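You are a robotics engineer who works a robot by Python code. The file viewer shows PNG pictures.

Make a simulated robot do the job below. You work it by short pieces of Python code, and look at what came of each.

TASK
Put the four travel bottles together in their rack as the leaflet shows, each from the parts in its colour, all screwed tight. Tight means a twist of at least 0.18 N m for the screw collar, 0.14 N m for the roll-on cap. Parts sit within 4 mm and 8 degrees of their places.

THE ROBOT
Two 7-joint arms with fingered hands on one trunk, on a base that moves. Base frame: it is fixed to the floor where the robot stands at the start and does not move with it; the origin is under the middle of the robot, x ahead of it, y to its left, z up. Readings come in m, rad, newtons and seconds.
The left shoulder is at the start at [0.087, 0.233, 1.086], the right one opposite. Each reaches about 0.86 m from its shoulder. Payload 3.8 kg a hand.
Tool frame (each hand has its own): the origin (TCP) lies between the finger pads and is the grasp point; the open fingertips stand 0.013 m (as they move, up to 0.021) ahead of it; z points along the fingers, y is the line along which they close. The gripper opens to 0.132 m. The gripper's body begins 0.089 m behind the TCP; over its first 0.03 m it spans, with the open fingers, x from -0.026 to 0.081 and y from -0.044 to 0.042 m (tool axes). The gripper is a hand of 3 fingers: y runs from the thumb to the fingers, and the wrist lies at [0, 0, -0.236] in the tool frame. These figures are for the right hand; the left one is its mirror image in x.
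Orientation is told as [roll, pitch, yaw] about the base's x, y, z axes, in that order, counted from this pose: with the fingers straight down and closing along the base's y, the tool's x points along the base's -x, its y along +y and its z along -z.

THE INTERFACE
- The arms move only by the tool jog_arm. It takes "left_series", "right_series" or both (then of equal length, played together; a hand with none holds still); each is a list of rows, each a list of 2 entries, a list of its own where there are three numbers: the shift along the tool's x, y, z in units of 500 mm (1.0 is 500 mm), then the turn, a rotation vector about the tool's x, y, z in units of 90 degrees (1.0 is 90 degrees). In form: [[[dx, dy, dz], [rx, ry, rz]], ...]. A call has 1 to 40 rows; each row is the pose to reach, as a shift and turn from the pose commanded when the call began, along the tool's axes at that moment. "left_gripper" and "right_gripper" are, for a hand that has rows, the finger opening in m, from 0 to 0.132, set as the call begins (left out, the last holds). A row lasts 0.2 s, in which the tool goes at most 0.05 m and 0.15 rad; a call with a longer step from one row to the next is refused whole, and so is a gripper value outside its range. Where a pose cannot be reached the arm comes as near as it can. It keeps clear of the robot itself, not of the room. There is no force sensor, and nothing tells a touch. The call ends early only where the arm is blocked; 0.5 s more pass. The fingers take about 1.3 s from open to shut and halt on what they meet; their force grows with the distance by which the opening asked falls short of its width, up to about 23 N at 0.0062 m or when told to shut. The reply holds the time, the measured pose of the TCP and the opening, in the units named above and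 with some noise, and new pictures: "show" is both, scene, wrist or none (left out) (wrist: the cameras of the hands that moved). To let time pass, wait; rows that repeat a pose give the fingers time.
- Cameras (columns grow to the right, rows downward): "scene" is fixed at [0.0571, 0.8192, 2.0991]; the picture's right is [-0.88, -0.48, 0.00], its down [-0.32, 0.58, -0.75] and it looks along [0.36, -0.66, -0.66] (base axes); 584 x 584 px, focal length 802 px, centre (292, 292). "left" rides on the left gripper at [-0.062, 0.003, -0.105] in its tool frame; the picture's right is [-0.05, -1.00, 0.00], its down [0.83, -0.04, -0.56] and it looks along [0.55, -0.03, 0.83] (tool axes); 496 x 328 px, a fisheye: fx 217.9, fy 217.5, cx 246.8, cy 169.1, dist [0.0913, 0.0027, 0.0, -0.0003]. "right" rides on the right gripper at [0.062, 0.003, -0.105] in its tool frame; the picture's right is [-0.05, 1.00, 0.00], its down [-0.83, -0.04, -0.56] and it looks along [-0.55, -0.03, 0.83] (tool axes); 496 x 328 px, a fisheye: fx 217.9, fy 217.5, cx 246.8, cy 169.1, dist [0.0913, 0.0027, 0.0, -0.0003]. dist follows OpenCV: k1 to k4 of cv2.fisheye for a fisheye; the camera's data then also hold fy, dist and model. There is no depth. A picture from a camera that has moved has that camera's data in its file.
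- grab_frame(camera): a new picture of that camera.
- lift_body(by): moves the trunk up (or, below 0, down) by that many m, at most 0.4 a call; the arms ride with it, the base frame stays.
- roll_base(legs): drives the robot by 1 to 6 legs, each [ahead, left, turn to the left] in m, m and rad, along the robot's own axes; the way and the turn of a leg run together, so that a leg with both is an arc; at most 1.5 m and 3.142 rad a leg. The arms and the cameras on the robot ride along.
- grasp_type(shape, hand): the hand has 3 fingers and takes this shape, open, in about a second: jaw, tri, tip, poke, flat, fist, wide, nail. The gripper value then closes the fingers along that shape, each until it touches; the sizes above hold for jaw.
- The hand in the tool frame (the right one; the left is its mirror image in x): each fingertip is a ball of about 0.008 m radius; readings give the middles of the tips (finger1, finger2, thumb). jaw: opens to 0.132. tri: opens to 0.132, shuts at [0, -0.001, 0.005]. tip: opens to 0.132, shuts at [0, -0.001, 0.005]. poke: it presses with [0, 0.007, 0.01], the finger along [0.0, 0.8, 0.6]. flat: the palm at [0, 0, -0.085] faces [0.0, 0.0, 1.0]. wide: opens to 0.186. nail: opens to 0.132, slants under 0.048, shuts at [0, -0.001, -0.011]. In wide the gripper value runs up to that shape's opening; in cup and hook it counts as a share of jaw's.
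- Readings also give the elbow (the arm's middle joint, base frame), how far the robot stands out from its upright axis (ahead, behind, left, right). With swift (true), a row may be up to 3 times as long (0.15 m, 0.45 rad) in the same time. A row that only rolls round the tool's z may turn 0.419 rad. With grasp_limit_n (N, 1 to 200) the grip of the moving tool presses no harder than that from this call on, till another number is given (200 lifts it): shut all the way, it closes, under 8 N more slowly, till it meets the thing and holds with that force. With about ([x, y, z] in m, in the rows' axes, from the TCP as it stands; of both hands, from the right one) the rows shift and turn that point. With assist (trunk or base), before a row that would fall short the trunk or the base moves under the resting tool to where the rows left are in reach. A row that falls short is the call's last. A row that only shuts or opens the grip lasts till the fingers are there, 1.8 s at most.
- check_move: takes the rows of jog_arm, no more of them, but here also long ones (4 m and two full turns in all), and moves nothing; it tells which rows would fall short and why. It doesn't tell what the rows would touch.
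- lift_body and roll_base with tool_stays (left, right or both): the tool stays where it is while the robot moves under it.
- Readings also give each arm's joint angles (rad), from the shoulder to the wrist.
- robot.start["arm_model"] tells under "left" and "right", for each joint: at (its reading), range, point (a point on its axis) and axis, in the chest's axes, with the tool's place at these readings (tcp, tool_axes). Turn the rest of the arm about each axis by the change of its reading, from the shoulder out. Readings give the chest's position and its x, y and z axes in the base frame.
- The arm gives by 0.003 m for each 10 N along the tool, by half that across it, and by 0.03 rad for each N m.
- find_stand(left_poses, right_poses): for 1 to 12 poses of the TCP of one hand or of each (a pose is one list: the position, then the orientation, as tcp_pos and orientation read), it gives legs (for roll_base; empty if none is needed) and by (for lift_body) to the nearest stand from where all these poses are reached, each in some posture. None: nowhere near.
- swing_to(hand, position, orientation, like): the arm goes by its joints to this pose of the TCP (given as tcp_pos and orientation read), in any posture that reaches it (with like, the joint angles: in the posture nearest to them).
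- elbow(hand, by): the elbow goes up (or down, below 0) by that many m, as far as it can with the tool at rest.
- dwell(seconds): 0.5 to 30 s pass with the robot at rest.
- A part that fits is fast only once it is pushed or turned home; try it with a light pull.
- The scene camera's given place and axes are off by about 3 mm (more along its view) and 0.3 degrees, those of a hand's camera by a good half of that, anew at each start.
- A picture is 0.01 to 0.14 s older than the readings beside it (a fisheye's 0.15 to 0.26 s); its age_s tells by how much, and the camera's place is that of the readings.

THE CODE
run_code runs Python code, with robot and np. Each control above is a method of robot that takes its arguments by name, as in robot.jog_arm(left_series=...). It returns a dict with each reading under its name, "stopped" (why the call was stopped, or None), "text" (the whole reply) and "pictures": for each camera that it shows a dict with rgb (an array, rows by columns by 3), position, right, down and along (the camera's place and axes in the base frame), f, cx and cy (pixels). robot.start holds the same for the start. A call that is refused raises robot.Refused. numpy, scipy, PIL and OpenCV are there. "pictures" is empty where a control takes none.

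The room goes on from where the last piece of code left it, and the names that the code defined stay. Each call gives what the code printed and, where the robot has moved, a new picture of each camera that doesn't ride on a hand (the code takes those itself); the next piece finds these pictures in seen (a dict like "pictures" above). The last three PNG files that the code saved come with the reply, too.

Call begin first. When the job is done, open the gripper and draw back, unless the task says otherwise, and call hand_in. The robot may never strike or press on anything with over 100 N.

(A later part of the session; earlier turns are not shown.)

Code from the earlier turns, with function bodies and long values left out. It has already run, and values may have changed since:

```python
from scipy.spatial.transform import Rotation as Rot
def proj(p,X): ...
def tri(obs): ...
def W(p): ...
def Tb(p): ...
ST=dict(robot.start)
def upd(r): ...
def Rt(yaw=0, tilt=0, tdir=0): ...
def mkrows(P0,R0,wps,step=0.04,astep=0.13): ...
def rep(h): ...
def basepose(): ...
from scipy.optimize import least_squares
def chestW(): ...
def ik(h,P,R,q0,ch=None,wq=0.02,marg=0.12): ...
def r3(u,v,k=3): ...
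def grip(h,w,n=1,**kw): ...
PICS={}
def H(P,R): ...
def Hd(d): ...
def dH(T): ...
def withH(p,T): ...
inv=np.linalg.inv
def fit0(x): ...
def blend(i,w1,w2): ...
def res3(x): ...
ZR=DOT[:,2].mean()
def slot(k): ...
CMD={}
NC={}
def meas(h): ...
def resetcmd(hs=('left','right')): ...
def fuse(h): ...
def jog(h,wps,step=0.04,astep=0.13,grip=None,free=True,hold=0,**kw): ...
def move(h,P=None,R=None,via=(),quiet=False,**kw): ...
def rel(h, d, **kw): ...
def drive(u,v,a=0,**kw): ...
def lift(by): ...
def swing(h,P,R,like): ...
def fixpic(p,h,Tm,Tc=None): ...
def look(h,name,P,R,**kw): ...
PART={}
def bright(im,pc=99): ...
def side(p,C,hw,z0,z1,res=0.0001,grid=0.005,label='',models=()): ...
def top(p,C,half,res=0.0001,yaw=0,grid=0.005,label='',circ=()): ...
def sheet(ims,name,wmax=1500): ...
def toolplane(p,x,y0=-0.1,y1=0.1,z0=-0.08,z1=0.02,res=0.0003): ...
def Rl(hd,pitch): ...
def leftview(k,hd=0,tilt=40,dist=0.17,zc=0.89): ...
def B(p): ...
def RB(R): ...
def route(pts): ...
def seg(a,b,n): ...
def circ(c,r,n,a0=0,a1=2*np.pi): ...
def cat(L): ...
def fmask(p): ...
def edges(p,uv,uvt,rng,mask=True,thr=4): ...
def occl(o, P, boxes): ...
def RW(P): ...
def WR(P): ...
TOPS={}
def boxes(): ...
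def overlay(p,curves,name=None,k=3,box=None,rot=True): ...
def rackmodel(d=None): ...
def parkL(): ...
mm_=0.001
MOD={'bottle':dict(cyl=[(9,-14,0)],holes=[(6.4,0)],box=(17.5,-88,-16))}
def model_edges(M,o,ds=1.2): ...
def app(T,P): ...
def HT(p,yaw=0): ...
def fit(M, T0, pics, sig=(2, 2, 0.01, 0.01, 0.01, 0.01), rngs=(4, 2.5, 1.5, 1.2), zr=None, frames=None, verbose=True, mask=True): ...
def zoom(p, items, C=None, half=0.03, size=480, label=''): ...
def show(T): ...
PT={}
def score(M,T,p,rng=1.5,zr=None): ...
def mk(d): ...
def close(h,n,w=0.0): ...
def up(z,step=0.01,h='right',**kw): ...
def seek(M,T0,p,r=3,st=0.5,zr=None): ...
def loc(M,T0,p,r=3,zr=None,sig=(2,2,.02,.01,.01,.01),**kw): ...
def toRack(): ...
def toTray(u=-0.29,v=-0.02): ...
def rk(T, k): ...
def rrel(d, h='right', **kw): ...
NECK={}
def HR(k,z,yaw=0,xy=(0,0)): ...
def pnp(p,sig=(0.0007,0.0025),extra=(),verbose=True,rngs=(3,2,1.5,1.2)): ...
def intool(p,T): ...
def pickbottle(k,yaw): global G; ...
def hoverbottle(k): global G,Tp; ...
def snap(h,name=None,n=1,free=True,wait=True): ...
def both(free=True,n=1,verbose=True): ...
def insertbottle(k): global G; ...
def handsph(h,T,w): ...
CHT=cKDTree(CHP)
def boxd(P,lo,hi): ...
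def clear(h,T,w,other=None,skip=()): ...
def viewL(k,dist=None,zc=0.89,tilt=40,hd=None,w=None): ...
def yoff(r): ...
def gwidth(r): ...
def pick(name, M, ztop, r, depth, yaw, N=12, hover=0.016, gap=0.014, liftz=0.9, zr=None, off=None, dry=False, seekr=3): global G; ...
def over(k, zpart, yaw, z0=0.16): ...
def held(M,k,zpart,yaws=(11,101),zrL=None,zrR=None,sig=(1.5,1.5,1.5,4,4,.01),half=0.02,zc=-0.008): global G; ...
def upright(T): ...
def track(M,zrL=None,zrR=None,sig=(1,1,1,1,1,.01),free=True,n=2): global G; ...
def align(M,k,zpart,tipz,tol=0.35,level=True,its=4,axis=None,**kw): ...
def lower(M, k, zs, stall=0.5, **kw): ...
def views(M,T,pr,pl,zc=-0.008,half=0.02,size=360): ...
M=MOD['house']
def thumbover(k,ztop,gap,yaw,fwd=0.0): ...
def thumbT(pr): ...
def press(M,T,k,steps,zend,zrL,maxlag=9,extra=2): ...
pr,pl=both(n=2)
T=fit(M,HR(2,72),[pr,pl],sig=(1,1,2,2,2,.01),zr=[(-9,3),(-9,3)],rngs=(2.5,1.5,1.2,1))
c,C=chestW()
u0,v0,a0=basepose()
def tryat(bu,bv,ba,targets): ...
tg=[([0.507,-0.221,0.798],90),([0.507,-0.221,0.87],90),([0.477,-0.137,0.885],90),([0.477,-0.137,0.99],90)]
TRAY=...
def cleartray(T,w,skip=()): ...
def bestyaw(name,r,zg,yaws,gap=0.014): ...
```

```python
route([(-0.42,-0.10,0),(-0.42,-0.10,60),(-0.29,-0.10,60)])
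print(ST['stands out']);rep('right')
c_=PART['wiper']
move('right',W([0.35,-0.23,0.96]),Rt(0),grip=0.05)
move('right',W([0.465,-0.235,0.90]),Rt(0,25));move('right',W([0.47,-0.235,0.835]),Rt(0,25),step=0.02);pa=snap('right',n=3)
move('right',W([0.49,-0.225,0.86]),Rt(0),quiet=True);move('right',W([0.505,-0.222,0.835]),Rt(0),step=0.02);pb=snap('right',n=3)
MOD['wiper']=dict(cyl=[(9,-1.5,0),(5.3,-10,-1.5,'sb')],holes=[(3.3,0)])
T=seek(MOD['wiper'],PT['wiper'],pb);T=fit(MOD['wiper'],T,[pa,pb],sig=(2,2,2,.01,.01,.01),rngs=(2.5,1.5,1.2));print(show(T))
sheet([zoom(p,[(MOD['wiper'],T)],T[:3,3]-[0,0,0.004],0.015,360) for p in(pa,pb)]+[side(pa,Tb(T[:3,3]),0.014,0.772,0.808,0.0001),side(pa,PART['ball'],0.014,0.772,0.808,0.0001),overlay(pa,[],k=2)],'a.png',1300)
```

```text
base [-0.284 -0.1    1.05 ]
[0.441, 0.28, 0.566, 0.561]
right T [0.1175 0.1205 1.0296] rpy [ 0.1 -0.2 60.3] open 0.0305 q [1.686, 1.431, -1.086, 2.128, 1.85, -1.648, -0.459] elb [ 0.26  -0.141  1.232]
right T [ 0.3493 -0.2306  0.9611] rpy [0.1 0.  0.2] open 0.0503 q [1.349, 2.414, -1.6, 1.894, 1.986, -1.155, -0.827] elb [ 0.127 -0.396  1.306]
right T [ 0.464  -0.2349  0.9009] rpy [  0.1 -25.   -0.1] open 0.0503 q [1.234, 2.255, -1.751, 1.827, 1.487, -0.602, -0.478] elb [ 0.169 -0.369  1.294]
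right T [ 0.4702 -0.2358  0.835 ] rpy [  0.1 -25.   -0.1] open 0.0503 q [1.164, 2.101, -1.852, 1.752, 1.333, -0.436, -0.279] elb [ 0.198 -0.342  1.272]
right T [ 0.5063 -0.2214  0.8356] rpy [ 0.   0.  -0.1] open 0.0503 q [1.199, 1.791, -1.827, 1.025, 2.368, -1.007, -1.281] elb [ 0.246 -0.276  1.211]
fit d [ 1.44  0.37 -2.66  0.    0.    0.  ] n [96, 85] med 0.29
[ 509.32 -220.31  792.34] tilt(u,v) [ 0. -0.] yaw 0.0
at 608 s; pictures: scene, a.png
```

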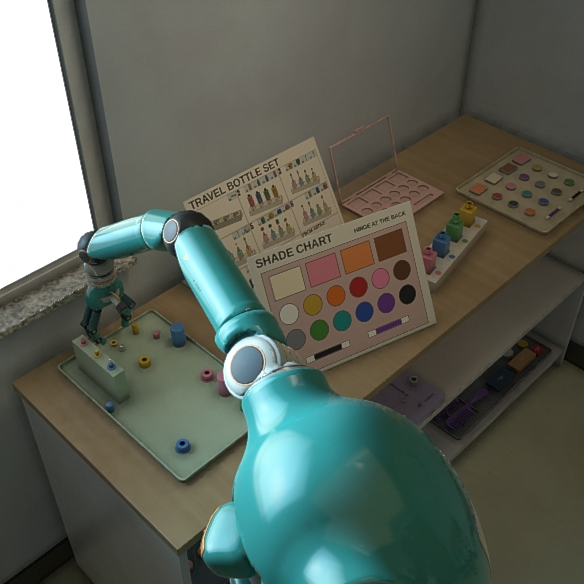

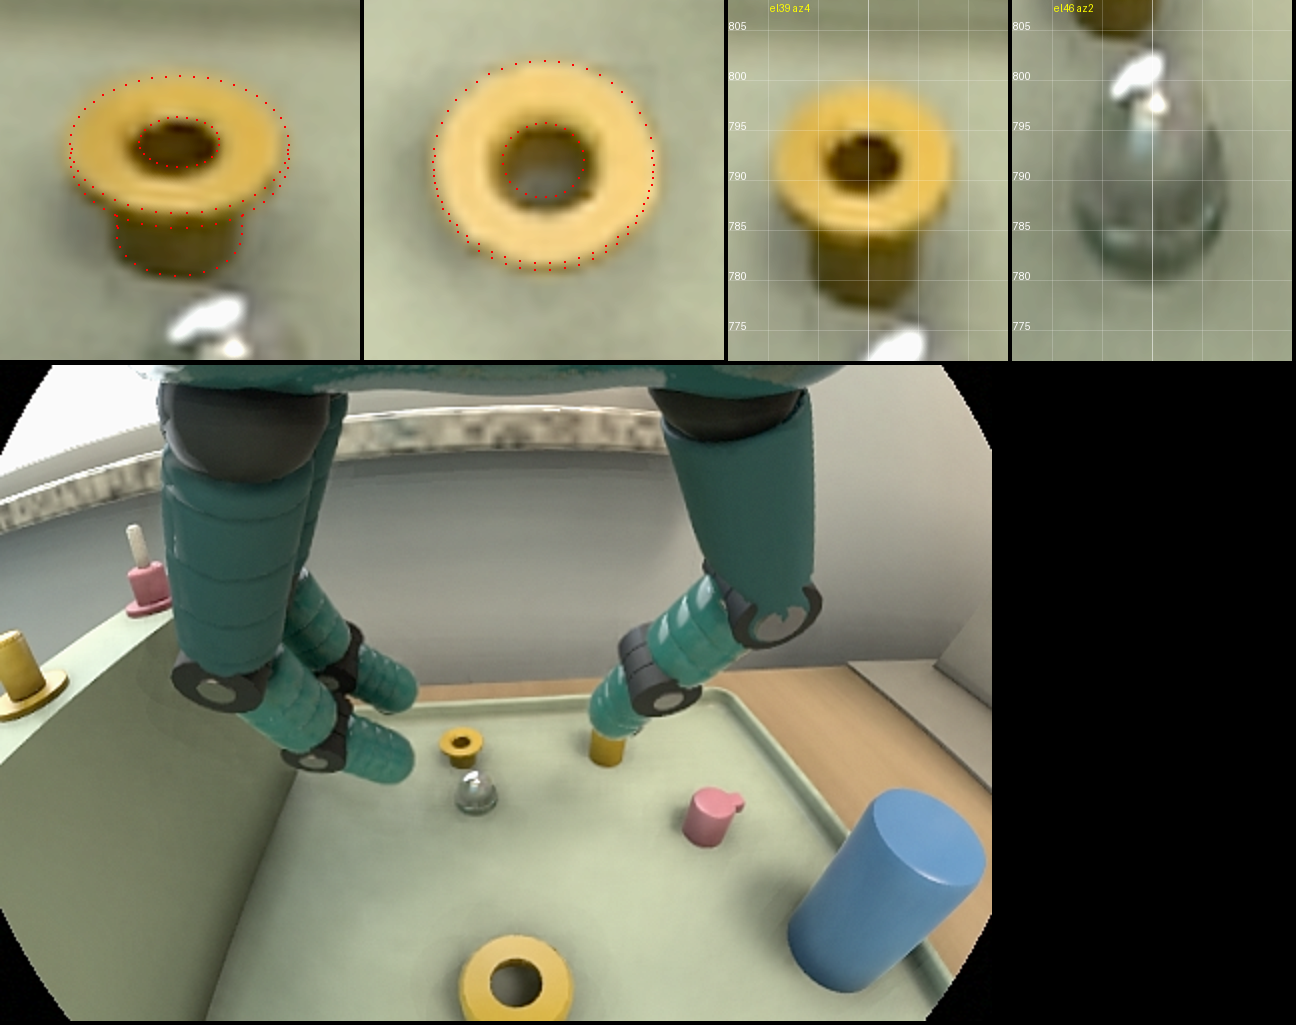

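```python
vs=[pa,pb]
grip('right',0.04,2)
for P,y in[([0.49,-0.235,0.85],-60),([0.485,-0.24,0.85],-120),([0.49,-0.24,0.85],45),([0.49,-0.24,0.85],85)]:
    print(cleartray(H(W(P),Rt(y)),0.04));move('right',W(P),Rt(y),quiet=True);vs.append(snap('right',n=2))
rep('right')
MOD['wiper']=dict(cyl=[(9,-1.5,0,'fb'),(5.3,-10,-1.5,'sb')],holes=[(3.9,0)])
MOD['ball']=dict(sph=(6,0))
T=fit(MOD['wiper'],HT([0.508,-0.2205,0.794]),vs,sig=(2,2,2,.01,.01,.01),rngs=(3,2.5,1.5,1.2));print(show(T));PT['wiper']=T
Tb_=HT([0.4805,-0.2258,0.7935])
sheet([zoom(p,[(MOD['wiper'],T),(MOD['ball'],Tb_)],W([0.494,-0.223,0.79]),0.028,480) for p in vs],'a.png')
```

```text
{'sill': 12, 'wall': 35, 'ball': 40}
{'sill': 7, 'bulb': 23, 'ball': 38}
{'sill': 22, 'bulb': 25, 'stand': 33}
{'sill': 12, 'wall': 33, 'bulb': 37}
right T [ 0.49   -0.2394  0.8511] rpy [-0.1 -0.2 85.3] open 0.0405 q [0.948, 1.892, -1.553, 1.143, 2.327, -0.998, -2.744] elb [ 0.232 -0.302  1.231]
fit d [-0.07  0.58 -0.62  0.   -0.   -0.  ] n [80, 62, 70, 78, 59, 74] med 0.35
[ 507.93 -219.92  793.38] tilt(u,v) [-0. -0.] yaw -0.0
at 622 s; pictures: scene, a.png
```

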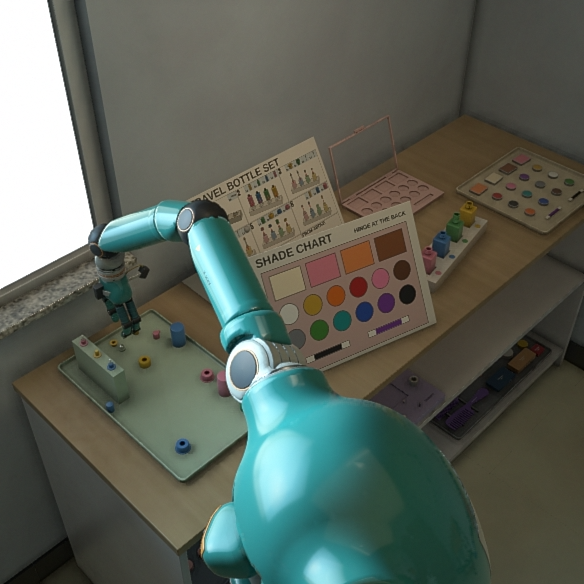

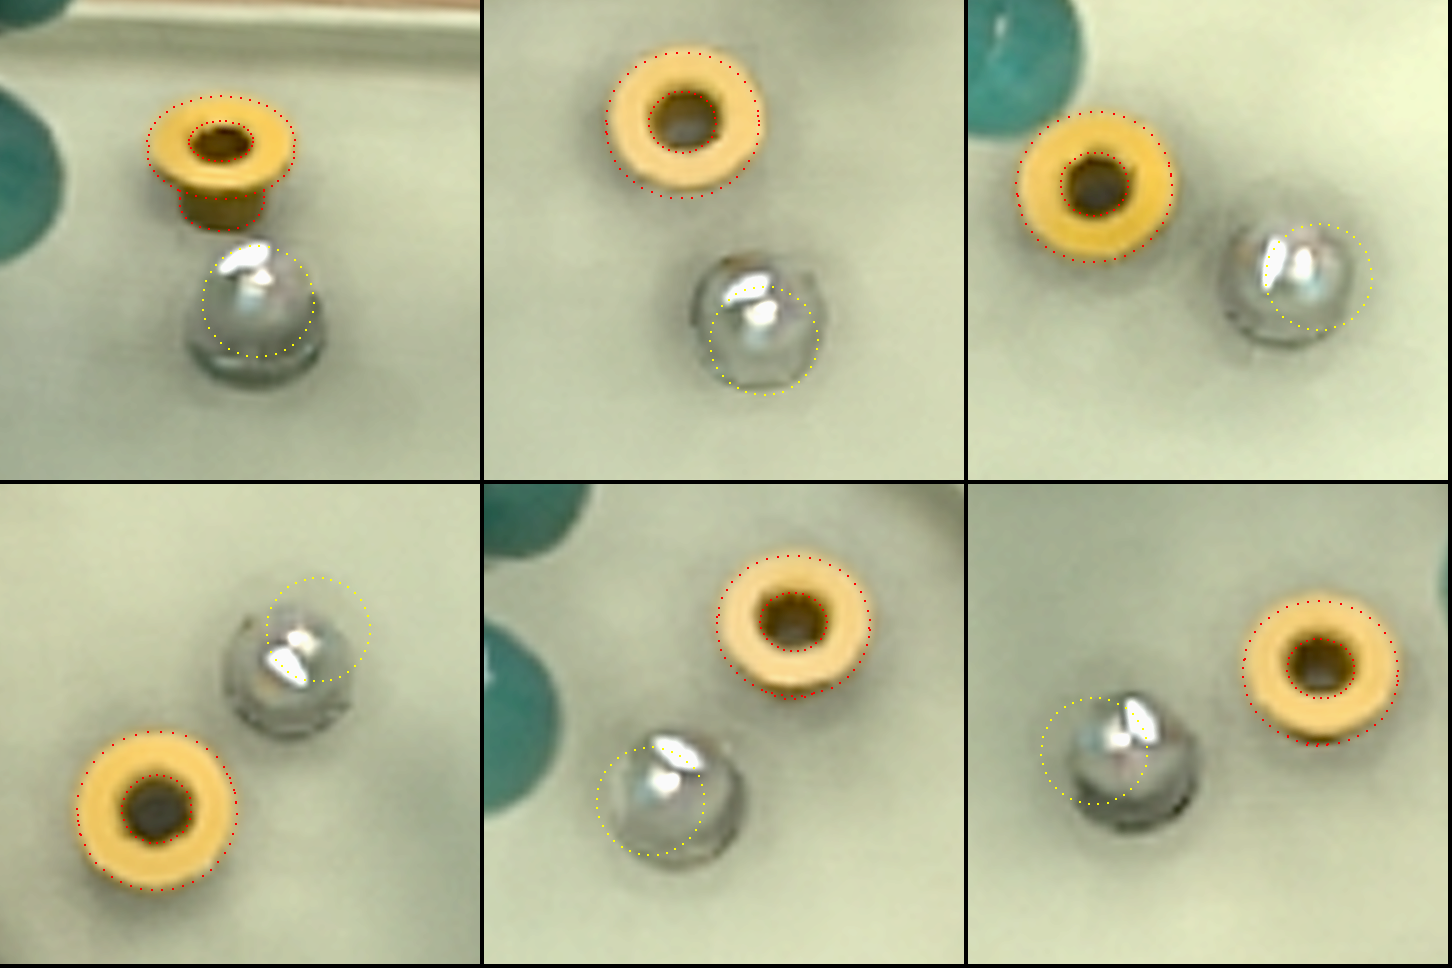

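```python
PT['ball']=HT([0.484,-0.2257,0.7905])
def cleartray(T,w,skip=()):
    P,r=handsph('right',T,w);Q=Tb(P)
    out={'stand':(boxd(Q,[.353,-.152,.7],[.503,-.124,.872])-r).min(),'sill':(boxd(Q,[.578,-.365,.9],[.7,1,.927])-r).min(),'wall':(.61-Q[:,0]-r).min(),'chart':(CHT.query(P)[0]-r).min(),
     'rim':min((boxd(Q,lo,hi)-r).min() for lo,hi in[([.532,-.36,.7],[.545,-.09,.796]),([.11,-.097,.7],[.556,-.088,.796]),([.11,-.36,.7],[.556,-.349,.796]),([.108,-.36,.7],[.118,-.09,.796])])}
    for k,(rr_,z) in TRAY.items():
        if k in skip:continue
        c_=Tb(PT[k][:3,3]);d=np.hypot(np.maximum(np.hypot(*(Q[:,:2]-c_[:2]).T)-rr_*mm_,0),np.maximum(Q[:,2]-z,0));out[k]=(d-r).min()
    return {k:int(round(v*1000)) for k,v in sorted(out.items(),key=lambda x:x[1])[:3]}
bestyaw('wiper',9,0.799,[-10,-5,0,5],0.011)
sheet(pick('wiper',MOD['wiper'],0.7934,9,-1.1,-3,N=6,gap=0.011,liftz=None),'a.png')
```

```text
wiper -10 {'rim': 0, 'bulb': 5, 'stand': 7}
wiper -5 {'rim': 2, 'bulb': 4, 'stand': 7}
wiper 0 {'rim': 3, 'bulb': 4, 'stand': 8}
wiper 5 {'rim': 5, 'bulb': 5, 'ball': 9}
fit d [-0.24  0.13  0.   -0.   -0.    0.  ] n [64] med 0.18
[ 508.19 -219.29  793.4 ] tilt(u,v) [-0.  0.] yaw 0.0
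before [1.24 1.36 9.31]
at grasp [-0.61  1.94  6.31]
open 0.0075 [[0.0121, 0.0104, 0.0043], [-0.0126, 0.0115, 0.0057], [0.0005, -0.0133, 0.0043]]
held [-0.7   1.46  6.31] 0.0075
at 632 s; pictures: scene, a.png
```

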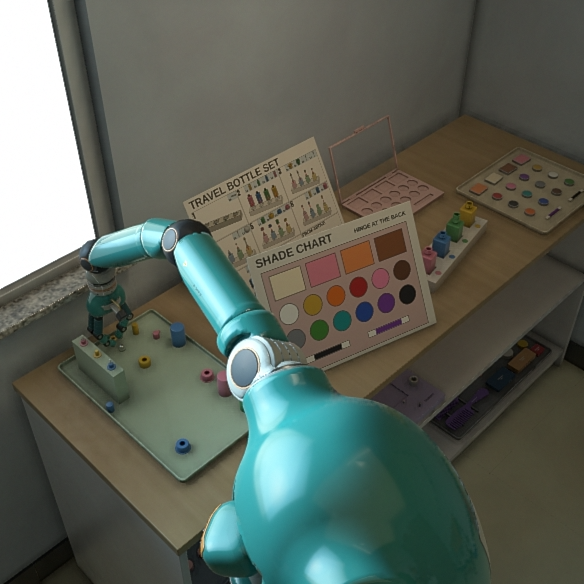

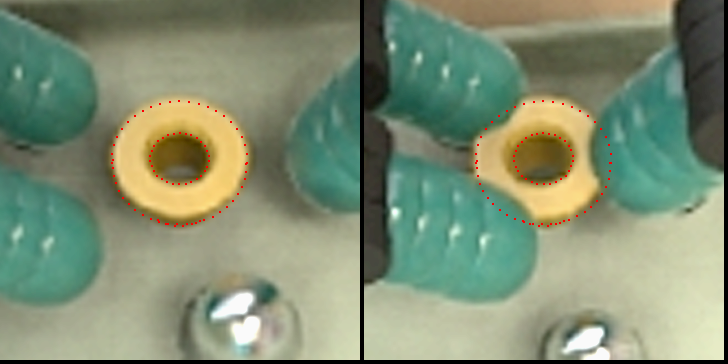

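```python
def toRack():
    if CMD['right'][2,3]<0.97:up(0.98,0.025,quiet=True)
    move('right',B([0.40,-0.24,1.03]),RB(Rt(0)),quiet=True)
    u,v,a=basepose()
    if abs(a)>0.1:route([(-0.47,v,np.degrees(a))])
    route([(-0.47,v,0),(-0.47,-0.92,0),(-0.36,-0.92,0)])
def toFar(v=-0.10):
    parkL();move('right',B([0.40,-0.24,1.03]),RB(Rt(0)),quiet=True)
    route([(-0.47,-0.92,0),(-0.47,v,0),(-0.29,v,60)])
up(0.86,0.01,quiet=True)
toRack()
M=MOD['wiper']
over(3,61.7+10+15,101);viewL(3)
sheet(held(M,3,61.7+10+8,zc=-0.005),'a.png')
```

```text
base [-0.475 -0.099  1.049]
base [-0.357 -0.919  0.002]
!! off right [-0.0012  0.0038 -0.0022  0.005   0.002   0.0013]
!! off right [-0.0015  0.0048 -0.0018  0.003   0.      0.0013]
fit d [-0.99 -0.25  1.12 -0.04  3.16  0.  ] n [32, 29, 39, 48] med 0.32
in tool [-1.67  2.25  5.19] xyz [-3.39  0.98 81.66] tilt [-0.07  3.1 ] yaw 93.1 neck xyz [-0.78  0.27 61.6 ] tilt [ 0. -0.] yaw -0.0
at 670 s; pictures: scene, a.png
```

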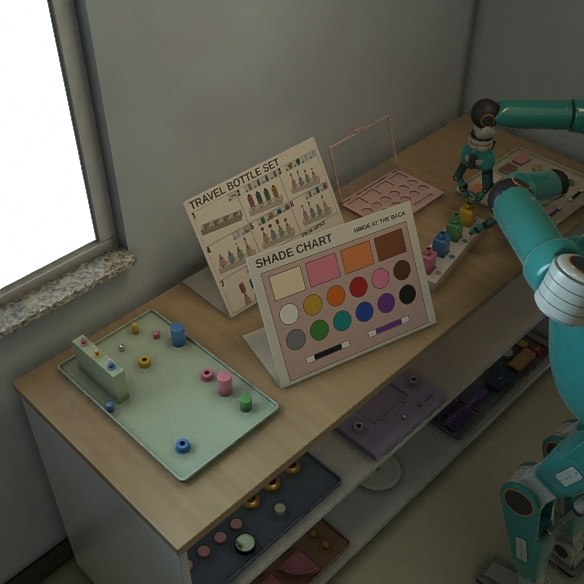

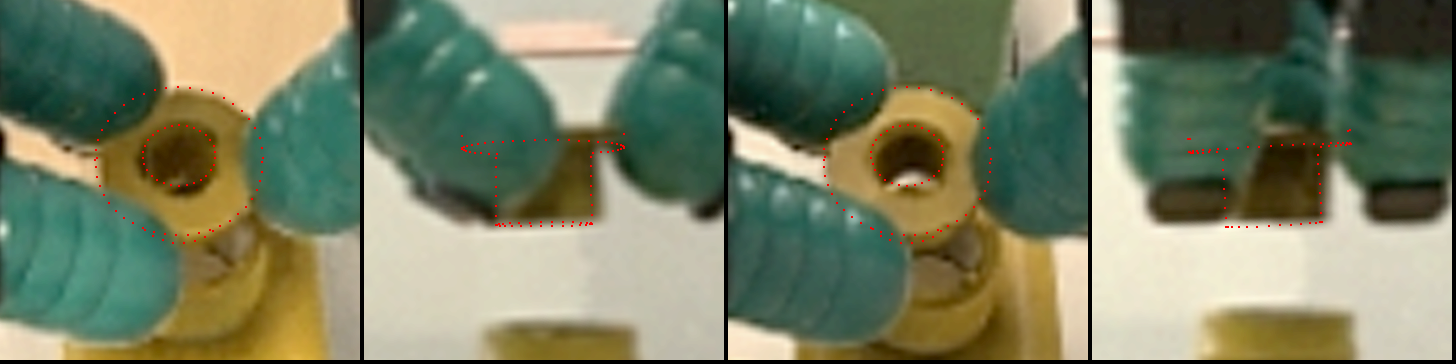

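```python
def fingersph(T,tips):
    S=[]
    for i,t in enumerate(np.array(tips)):
        sg=-1 if i==2 else 1;w=abs(t[1]);ang=np.radians(np.interp(w,[0.003,0.012,0.024,0.07],[50,46,36,5]) if i<2 else np.interp(w,[0.003,0.012,0.024,0.07],[45,36,27,0]))
        d=np.array([0,sg*np.sin(ang),-np.cos(ang)]);nn_=np.array([0,sg*np.cos(ang),np.sin(ang)])
        for s_ in np.arange(0,0.045,0.003):S.append(np.r_[t+d*s_,0.0085 if s_<0.015 else 0.0115])
        for s_ in(-0.005,-0.002,0.001):
            for x in(-0.003,0,0.003):S.append(np.r_[t+d*s_+nn_*0.0085+[x,0,0],0.0022])
    S=np.array(S);return app(T,S[:,:3]),S[:,3]
def hidden(p,Pw):
    if 'fs' not in p:return np.zeros(len(Pw),bool)
    C,r=p['fs'];o=p['position'];d=Pw-o;L=np.linalg.norm(d,axis=1);d=d/L[:,None]
    t=d@(C-o).T;dist=np.sqrt(np.maximum(((C-o)**2).sum(1)[None]-t*t,0))
    return ((dist<r[None]+0.0005)&(t<L[:,None]+0.004)).any(1)
def fit(M,T0,pics,sig=(2,2,0.01,0.01,0.01,0.01),rngs=(4,2.5,1.5,1.2),zr=None,frames=None,verbose=True,mask=True):
    sg=np.array(sig,float)*np.repeat([0.001,np.pi/180],3);x=np.zeros(6);frames=frames or [np.eye(4)]*len(pics)
    for rng in rngs:
        D=[]
        for j,(p,F) in enumerate(zip(pics,frames)):
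            T=F@T0@Hd(x*sg);P,Tn=model_edges(M,app(inv(T),p['position']))
            z=zr[j] if isinstance(zr,list) else zr
            k=~hidden(p,app(T,P))
            if z is not None:k&=(P[:,2]>z[0]*mm_)&(P[:,2]<z[1]*mm_)
            P,Tn=P[k],Tn[k]
            if len(P)==0:D.append((np.zeros((0,3)),np.zeros((0,2)),np.zeros((0,2))));continue
            m,n,ok,b=edges(p,proj(p,app(T,P)),proj(p,app(T,P+Tn*0.0003)),rng,mask and 'fs' not in p);D.append((P[ok],m[ok],n[ok]))
        def raw(x): return np.concatenate([((proj(p,app(F@T0@Hd(x*sg),P))-m)*n).sum(1) for p,F,(P,m,n) in zip(pics,frames,D)])
        def f(x):
            e=raw(x);c=max(0.35,rng*0.3);return np.r_[np.sign(e)*c*np.sqrt(np.log1p((e/c)**2)),x*0.7]
        x=least_squares(f,x).x
    T=T0@Hd(x*sg)
    if verbose:print('fit d',(x*np.array(sig)).round(2),'n',[len(d[0]) for d in D],'med',np.median(abs(raw(x))).round(2))
    return T
def both(free=True,n=1,verbose=True):
    pr=pnp(snap('right',free=free,n=n),verbose=verbose);pl=pnp(snap('left',wait=False,n=n),verbose=verbose)
    pr['fs']=pl['fs']=fingersph(pr['T'],ST['right_fingertips'])
    if free:
        e=dH(inv(CMD['right'])@pr['T'])
        if np.linalg.norm(e[:3])<0.008:CMD['right']=CMD['right']@Hd(e*0.5)
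    return pr,pl
_zoom=zoom
def zoom(p,items,C=None,half=0.03,size=480,label=''):
    its=[]
    for M,T in items:
        P=model_edges(M,app(inv(T),p['position']))[0] if isinstance(M,dict) else M
        its.append((P[~hidden(p,app(T,P))] if isinstance(M,dict) else P,T))
    return _zoom(p,its,C,half,size,label)
def jog(h,wps,step=0.04,astep=0.13,grip=None,free=True,hold=0,**kw):
    T0=CMD[h];rows=mkrows(T0[:3,3],T0[:3,:3],wps,step,astep);rows+=[rows[-1]]*hold
    a={h+'_series':rows}
    if grip is not None:a[h+'_gripper']=float(grip)
    r=upd(robot.jog_arm(**a,**kw))
    CMD[h]=H(*wps[-1]);e=dH(inv(CMD[h])@meas(h))
    if r.get('stopped') or 'short' in r['text']:
        print('!!',[l for l in r['text'].split('\n') if 'short' in l or 'stop' in l],e);resetcmd([h])
        raise RuntimeError('move stopped')
    if free:
        if np.linalg.norm(e[:3])>0.007 or np.linalg.norm(e[3:])>0.03:print('!! off',h,e);raise RuntimeError('off')
        if np.linalg.norm(e[:3])>0.003:NC[h]=1
        fuse(h)
    return r
print(dH(inv(CMD['right'])@meas('right')));resetcmd(['right'])
MOD['wiper']=M=dict(cyl=[(9,-1.5,0,'fb'),(5.3,-10.3,-1.5,'sb')],holes=[(3.9,0)])
G=H([-0.001,0.0018,0.004],np.diag([-1.,1,-1]))
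sheet(held(M,3,61.7+10+7,zc=-0.005,half=0.016),'a.png')
```

```text
[ 0.0002  0.001   0.0001 -0.      0.0008 -0.    ]
fit d [ 0.29  0.22 -0.54 -4.84 -1.39 -0.  ] n [37, 34, 45, 42] med 0.18
in tool [-0.29  2.02  4.54] xyz [-1.47  0.08 78.67] tilt [-4.81 -1.42] yaw 90.1 neck xyz [-0.78  0.27 61.6 ] tilt [ 0. -0.] yaw -0.0
at 677 s; pictures: scene, a.png
```

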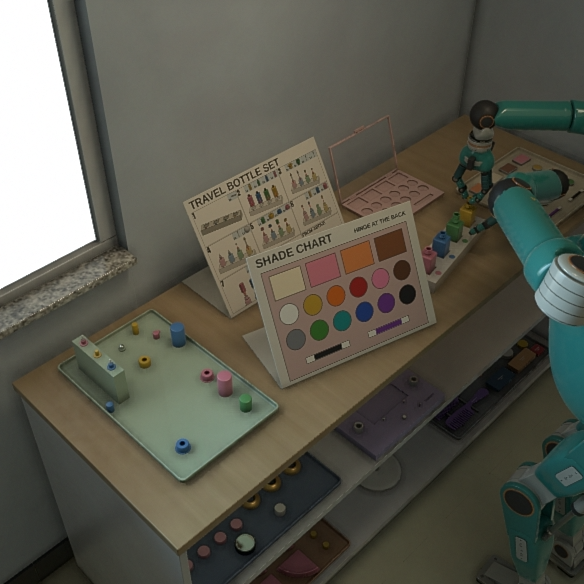

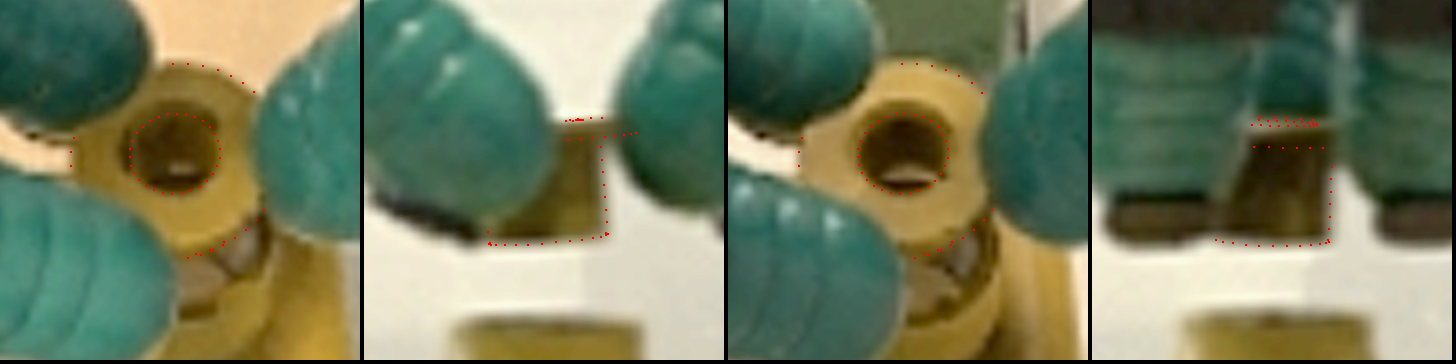

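```python
def scaletilt(G,f,tipz):
    G0=H(G[:3,3],G[:3,:3]);z=G[:3,2];ax=np.cross(z,[0,0,-1.]);Rn=Rot.from_rotvec(ax*(1-f)).as_matrix()@G[:3,:3]
    mid=app(G,np.array([0,0,tipz*mm_]));return H(mid-Rn@[0,0,tipz*mm_],Rn)
G=scaletilt(G,0.6,-7)
pr,pl=both(n=2,verbose=False)
Tn=fit(MOD['neck'],NECK[3],[pl],sig=(.01,1,.5,.01,.01,.01),rngs=(1.5,1.2));print('neck',rk(Tn,3))
T,pr,pl=align(M,3,61.7+10.3+1.8,-10.3,sig=(.6,.6,.7,.3,.3,.01));ims=views(M,T,pr,pl,-0.008,0.016)
T,pr,pl=lower(M,3,[2,1.2],stall=-9,sig=(.5,.5,.7,.2,.2,.01),zrL=(-7,3));ims+=views(M,T,pr,pl,-0.008,0.016)
sheet(ims,'a.png')
```

```text
fit d [ 0.   -0.31  0.24  0.    0.    0.  ] n [91] med 0.29
neck xyz [-0.78 -0.04 61.84] tilt [ 0. -0.] yaw -0.0
align tip err [-0.09 -0.31] tilt 3.03 z 78.95
align tip err [-0.09  0.68] tilt 0.22 z 73.83
align tip err [-0.22 -0.88] tilt 0.23 z 73.86
align tip err [-0.03  0.74] tilt 0.25 z 73.79
-2 xyz [-0.88  0.81 72.15] tilt [-0.03 -0.19] yaw 90.0 G [-0.2  2.   4.4] lag -0.0 0.4
-1.2 xyz [-0.46  1.36 70.41] tilt [-0.01 -0.27] yaw 90.0 G [-0.5  2.1  4.9] lag -0.1 -0.0
at 683 s; pictures: scene, a.png
```

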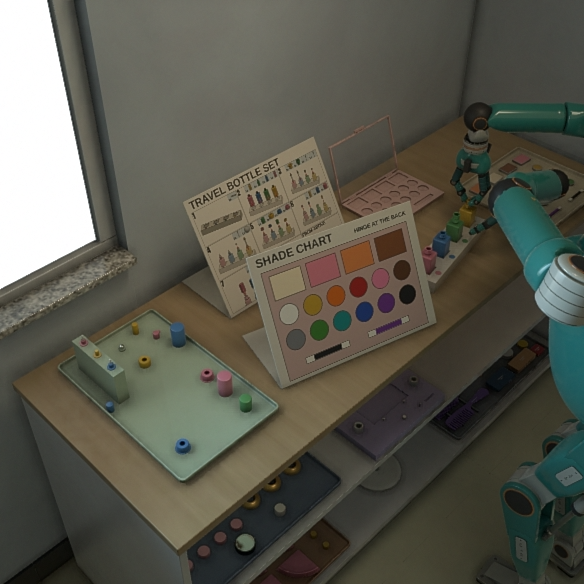

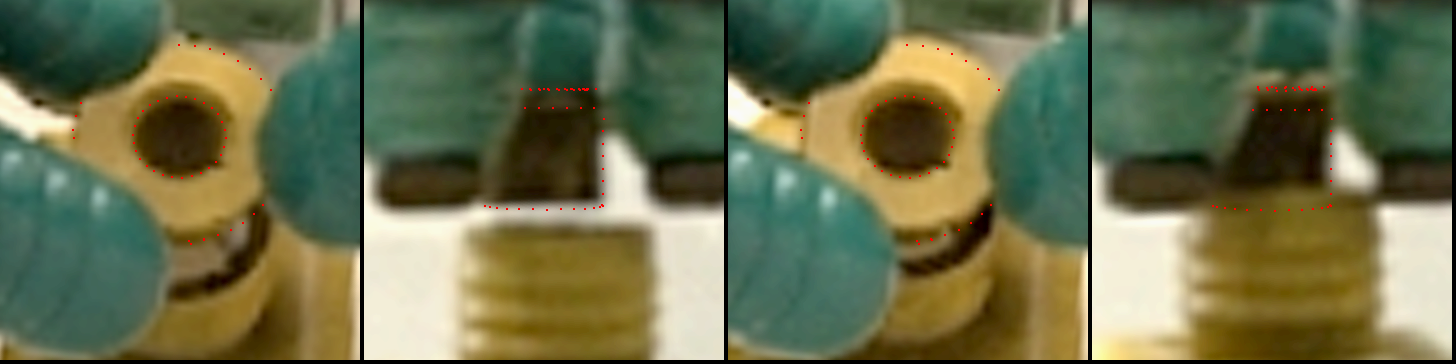

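```python
rrel([0,-0.5,-0.5],free=False,quiet=True)
T,pr,pl=track(M,free=False,sig=(.5,.5,.7,.2,.2,.01),zrL=(-7,3));print(rk(T,3),pr['T'][2,3]-CMD['right'][2,3])
grip('right',0.03,3)
up(ZR+0.105,0.008,quiet=True,free=False);move('right',R=Rt(101),quiet=True)
pr,pl=both(n=2)
T=fit(M,seek(M,HR(3,70,0,(-.7,0.2)),pr,r=1.5),[pr,pl],sig=(1,1,2,4,4,.01),zr=[(-3,3),(-7,3)],rngs=(2.5,1.5,1.2,1));print(rk(T,3))
sheet(views(M,T,pr,pl,-0.008,0.016,size=400),'a.png')
```

```text
xyz [ 0.03  0.62 68.3 ] tilt [ 0.02 -0.29] yaw 90.0 -0.0010168817277427245
pnp right [-0.1  0.2 -0.1  0.8 -0.3 -0.3] n 130 med 0.1
pnp left [ 0.4 -0.  -0.2  1.1 -0.5 -2.1] n 153 med 0.15
fit d [ 0.33 -0.24 -2.32 -0.82  1.57 -0.  ] n [59, 6] med 0.26
xyz [ 0.13 -1.54 67.68] tilt [1.57 0.82] yaw -0.0
at 688 s; pictures: scene, a.png
```

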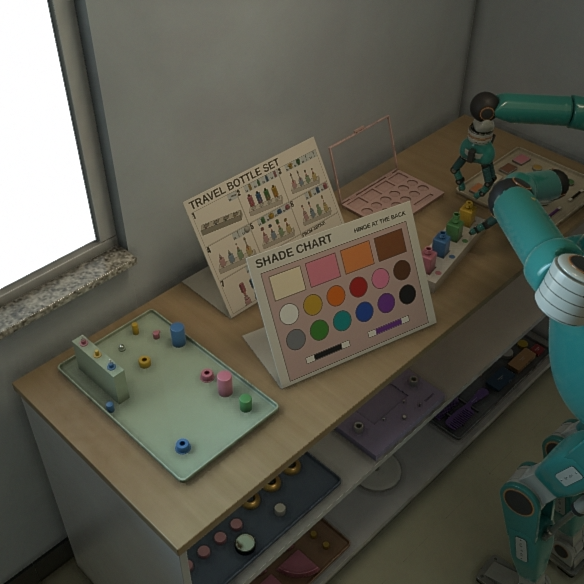

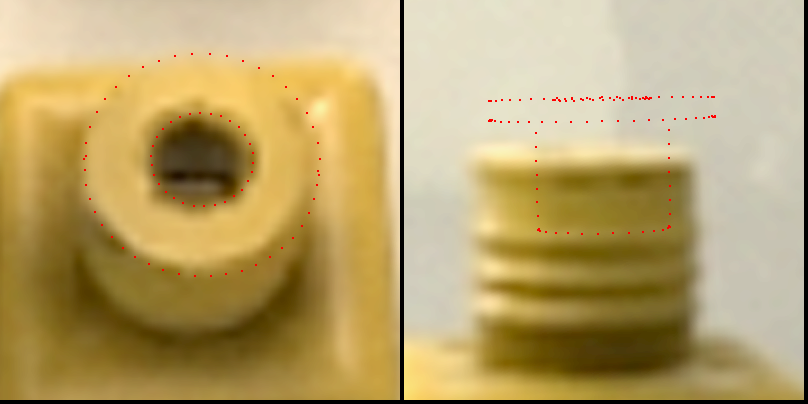

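```python
T=fit(M,HR(3,63.3,0,(0,0.1)),[pr,pl],sig=(1,1,1,.01,.01,.01),zr=[(-3,3),(-2,3)],rngs=(2,1.5,1.2,1));print(rk(T,3))
NECK[3]=HR(3,61.7,0,((WR(T[:3,3])[0])*1000,(WR(T[:3,3])[1]+0.117)*1000))
move('right',RW([0,-0.117,0.11]),Rt(11),quiet=True)
thumbover(3,63.3,3,11,fwd=0.8)
for dz in[3,2,2,2,1.5]:
    rrel([0,0,-dz],step=0.002,free=False,quiet=True);pr,pl=both(free=False,verbose=False);lag=(pr['T'][2,3]-CMD['right'][2,3])*1000;print(round(lag,1),rk(thumbT(pr),3))
    if lag>5.5:break
ims=views(M,T,pr,pl,0,0.02)
rrel([0,0,12],step=0.003,free=False,quiet=True);rrel([0,0,15],quiet=True);move('right',RW([0,-0.117,0.11]),Rt(101),quiet=True)
pr,pl=both(n=2)
T=fit(M,T,[pr,pl],sig=(1,1,1,.01,.01,.01),zr=[(-3,3),(-2,3)],rngs=(2,1.5,1.2,1));print(rk(T,3));WIPER=T;TOPS[3]=0.064
ims+=views(M,T,pr,pl,-0.005,0.016)
up(0.99,0.03,quiet=True);TRAY.pop('wiper')
toFar()
MOD['pump']=dict(cyl=[(1.8,9.5,22,'ts'),(5.25,0,9.5,'ts'),(9,-1.7,0,'fb')])
c_=PART['PblueTip'];vs=[]
move('right',W([c_[0]-0.03,c_[1]-0.02,0.97]),Rt(0),grip=0.05,quiet=True)
for P,R in[([c_[0]-0.02,c_[1],0.925],Rt(0,25)),([c_[0],c_[1],0.925],Rt(0)),([c_[0]+0.01,c_[1],0.925],Rt(85))]:
    move('right',W(P),R,quiet=True);vs.append(snap('right',n=2))
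for k in['PblueTip','PpinkTip']:
    T=fit(MOD['pump'],seek(MOD['pump'],HT([*PART[k][:2],0.8738]),vs[1]),vs,sig=(2,2,2,1,1,.01),rngs=(2.5,1.5,1.2));print(show(T));PT[k]=T
ims+=[zoom(p,[(MOD['pump'],PT['PblueTip'])],PT['PblueTip'][:3,3]+[0,0,0.008],0.018,360) for p in vs]+[side(vs[0],Tb(PT['PblueTip'][:3,3]),0.014,0.864,0.90,0.0001)]
sheet(ims,'a.png')
```

```text
fit d [-0.16  0.18 -0.73  0.    0.   -0.  ] n [52, 72] med 0.28
xyz [-0.16  0.28 62.57] tilt [ 0. -0.] yaw -0.0
0.7 xyz [ 0.31  0.49 74.19] tilt [ 0.1  -0.01] yaw 179.9
2.1 xyz [ 0.03  0.73 73.65] tilt [ 0.18 -0.07] yaw 179.9
3.7 xyz [ 0.11  0.62 73.37] tilt [ 0.19 -0.28] yaw 179.9
5.8 xyz [ 0.02  0.69 73.5 ] tilt [ 0.38 -0.49] yaw 179.9
pnp right [ 0.1  0.5  0.1 -0.   0.3 -0.1] n 123 med 0.11
pnp left [ 0.1  0.2 -0.2  0.9 -0.7 -2. ] n 153 med 0.14
fit d [-0.01  0.67  0.19  0.    0.    0.  ] n [57, 69] med 0.36
xyz [-0.17  0.96 62.76] tilt [ 0. -0.] yaw 0.0
base [-0.284 -0.094  1.039]
fit d [-0.26 -0.57 -0.71  0.37 -0.41  0.  ] n [104, 101, 104] med 0.26
[ 377.91 -137.21  873.09] tilt(u,v) [-0.41 -0.37] yaw -0.0
fit d [ 0.84 -0.76 -0.8  -0.68  0.03 -0.  ] n [100, 101, 103] med 0.3
[ 477.6  -136.31  873.  ] tilt(u,v) [0.03 0.68] yaw -0.0
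at 734 s; pictures: scene, a.png
```

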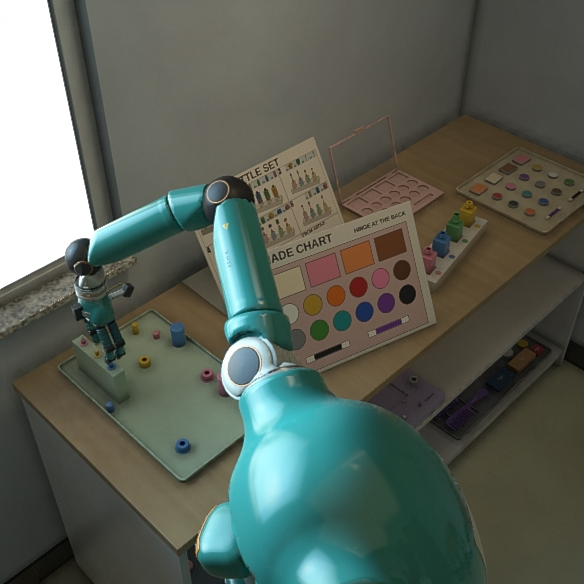

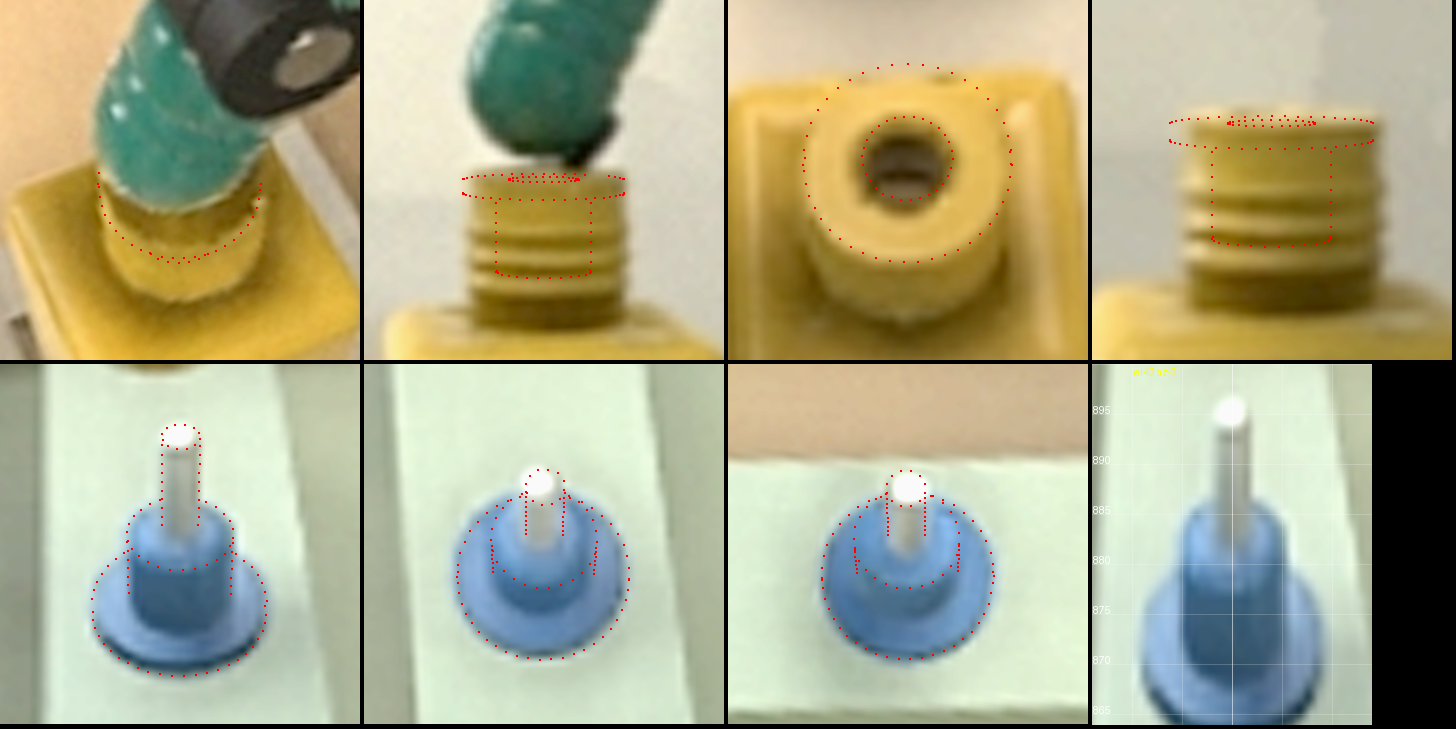

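```python
MOD['pump']=dict(cyl=[(1.8,9.5,22,'ts'),(5.15,0,9.5,'ts'),(8.8,-1.5,0,'fb')])
NECK[3]=HR(3,61.7,0,(-0.15,0.2))
for k in['PblueTip','PpinkTip']:PT[k]=HT([*Tb(PT[k][:3,3])[:2],0.873])
ims=pick('PblueTip',MOD['pump'],0.873,5.25,-9.0,0,N=5,hover=0.03,gap=0.017,liftz=None,off=[6,-0.3,0],seekr=2)
p=snap('right',n=2);sheet(ims+[overlay(p,[],k=3,box=(170,60,330,220))],'a.png')
```

```text
fit d [ 0.27 -0.14  0.   -0.    0.    0.  ] n [99] med 0.34
[ 378.67 -137.34  873.  ] tilt(u,v) [0. 0.] yaw 0.0
before [ 6.54 -0.23 17.04]
at grasp [ 6.94  0.06 14.05]
open 0.002 [[0.012, 0.0111, 0.0058], [-0.0117, 0.005, 0.0042], [0.0, -0.0087, 0.0031]]
held [ 8.48  1.11 14.05] 0.0021
at 745 s; pictures: scene, a.png
```

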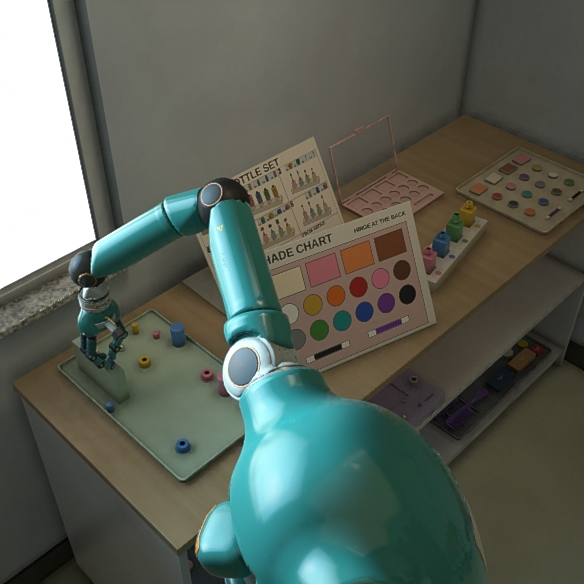

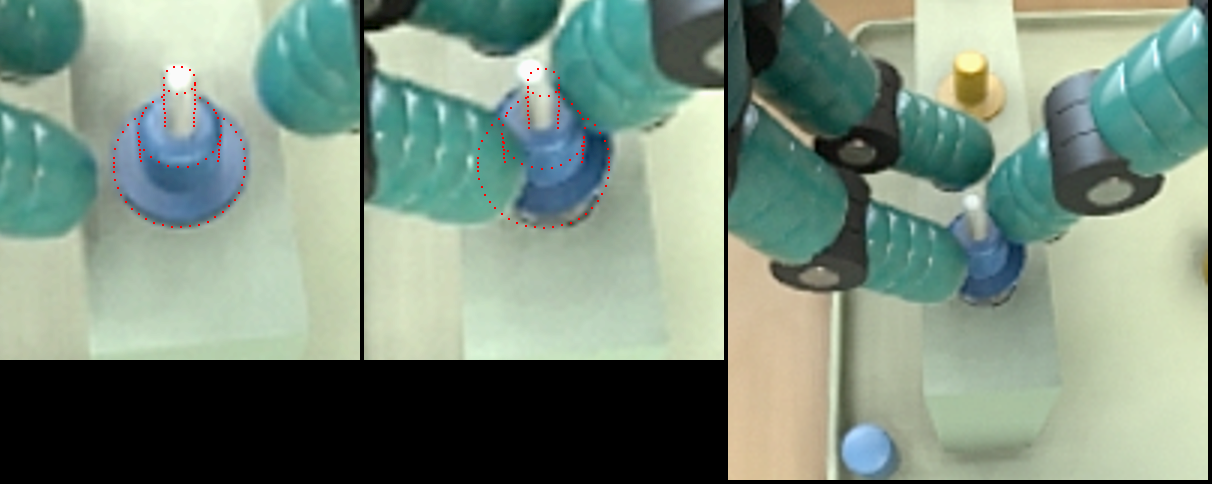

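```python
M=MOD['pump'];ims=[]
def rtrack(M,sig=(1.5,1.5,.5,4,4,.01),**kw):
    global G
    p=snap('right',n=2);p['fs']=fingersph(p['T'],ST['right_fingertips'])
    T=fit(M,p['T']@G,[p],sig=sig,rngs=(3,2,1.5,1.2),verbose=False,**kw);G=inv(p['T'])@T
    print('G',(G[:3,3]*1000).round(2),'axis',np.degrees(G[:2,2]).round(1),ST['right_fingertips']);return p,T
for dz in[0.001,0.015,0.02]:
    rel('right',[0,0,dz],step=0.004,quiet=True);p,T=rtrack(M);ims.append(zoom(p,[(M,T)],T[:3,3]-[0,0,0.01],0.028,480))
sheet(ims,'a.png')
```

```text
G [ 8.8   0.41 14.03] axis [-2.3  2.5] [[0.012, 0.0111, 0.0058], [-0.0117, 0.005, 0.0042], [-0.0002, -0.0096, 0.0036]]
G [ 6.7   0.35 13.99] axis [-0.8  2.8] [[0.012, 0.0111, 0.0058], [-0.0117, 0.005, 0.0042], [-0.0002, -0.0096, 0.0036]]
G [ 6.58  0.29 13.95] axis [0.5 2.4] [[0.012, 0.0111, 0.0058], [-0.0117, 0.005, 0.0042], [-0.0002, -0.0096, 0.0036]]
at 749 s; pictures: scene, a.png
```

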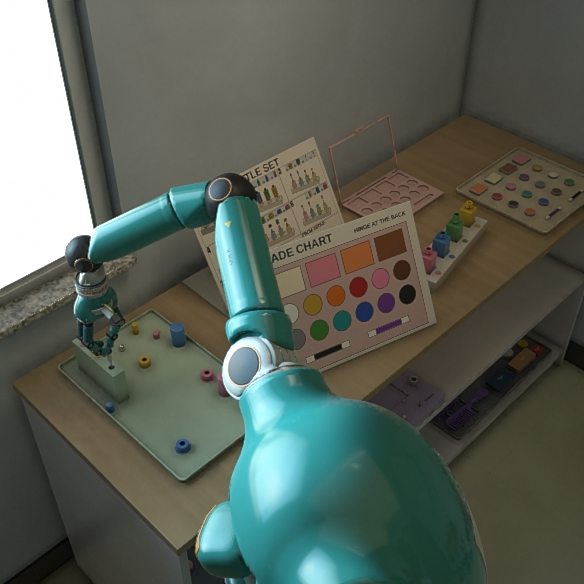

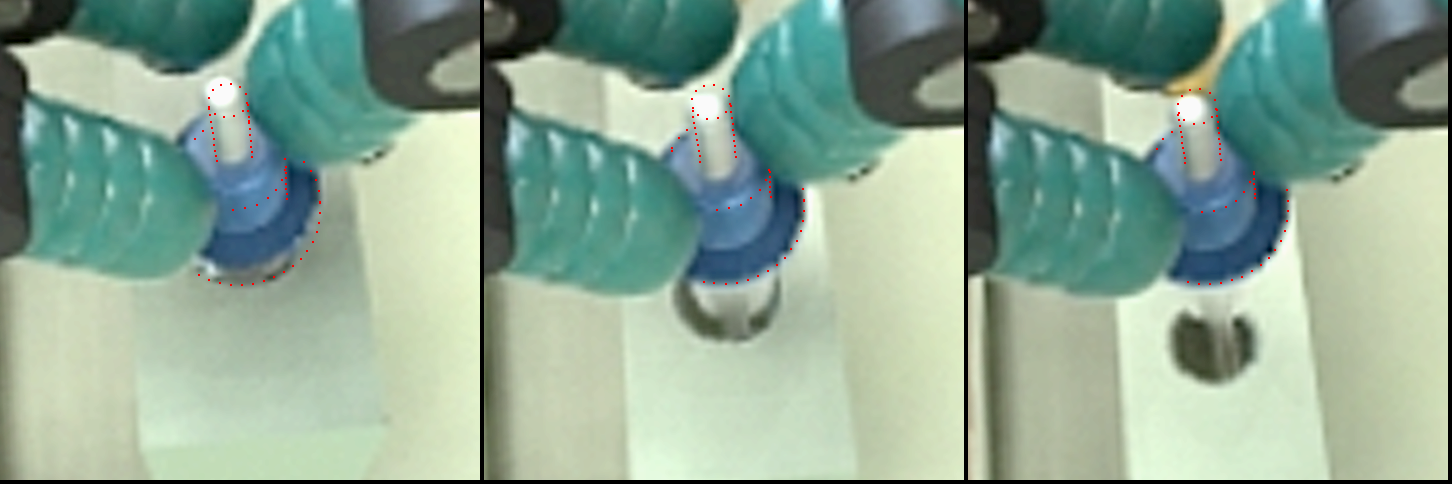

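```python
up(0.99,0.008,quiet=True);p,T=rtrack(M);im0=zoom(p,[(M,T)],T[:3,3]-[0,0,0.02],0.035,400)
move('right',CMD['right'][:3,3]+[0,0,0.03],quiet=True);TRAY.pop('PblueTip')
toRack()
over(1,61.7+95,11);viewL(1,tilt=48,zc=0.91,dist=0.19)
pr,pl=both(n=2);T=pr['T']@G
sheet([im0,zoom(pr,[(M,T)],T[:3,3]-[0,0,0.02],0.035,400),side(pl,Tb(NECK[1][:3,3]),0.02,0.865,1.0,0.00015)],'a.png');print(rk(T,1),Tb(T[:3,3]))
```

```text
G [ 6.68  0.33 13.89] axis [-1.6  2.8] [[0.012, 0.0111, 0.0058], [-0.0117, 0.005, 0.0042], [-0.0002, -0.0096, 0.0036]]
base [-0.473 -0.089  1.044]
base [-0.368 -0.928 -0.019]
pnp right [ 0.2  0.4 -0.4 -0.7  0.1  0.2] n 144 med 0.07
pnp left [-0.2  0.7  0.1  0.3 -0.7 -2.7] n 194 med 0.12
xyz [  0.68   1.37 157.19] tilt [1.57 2.86] yaw -0.2 [ 0.1702 -0.994   0.9732]
at 778 s; pictures: scene, a.png
```

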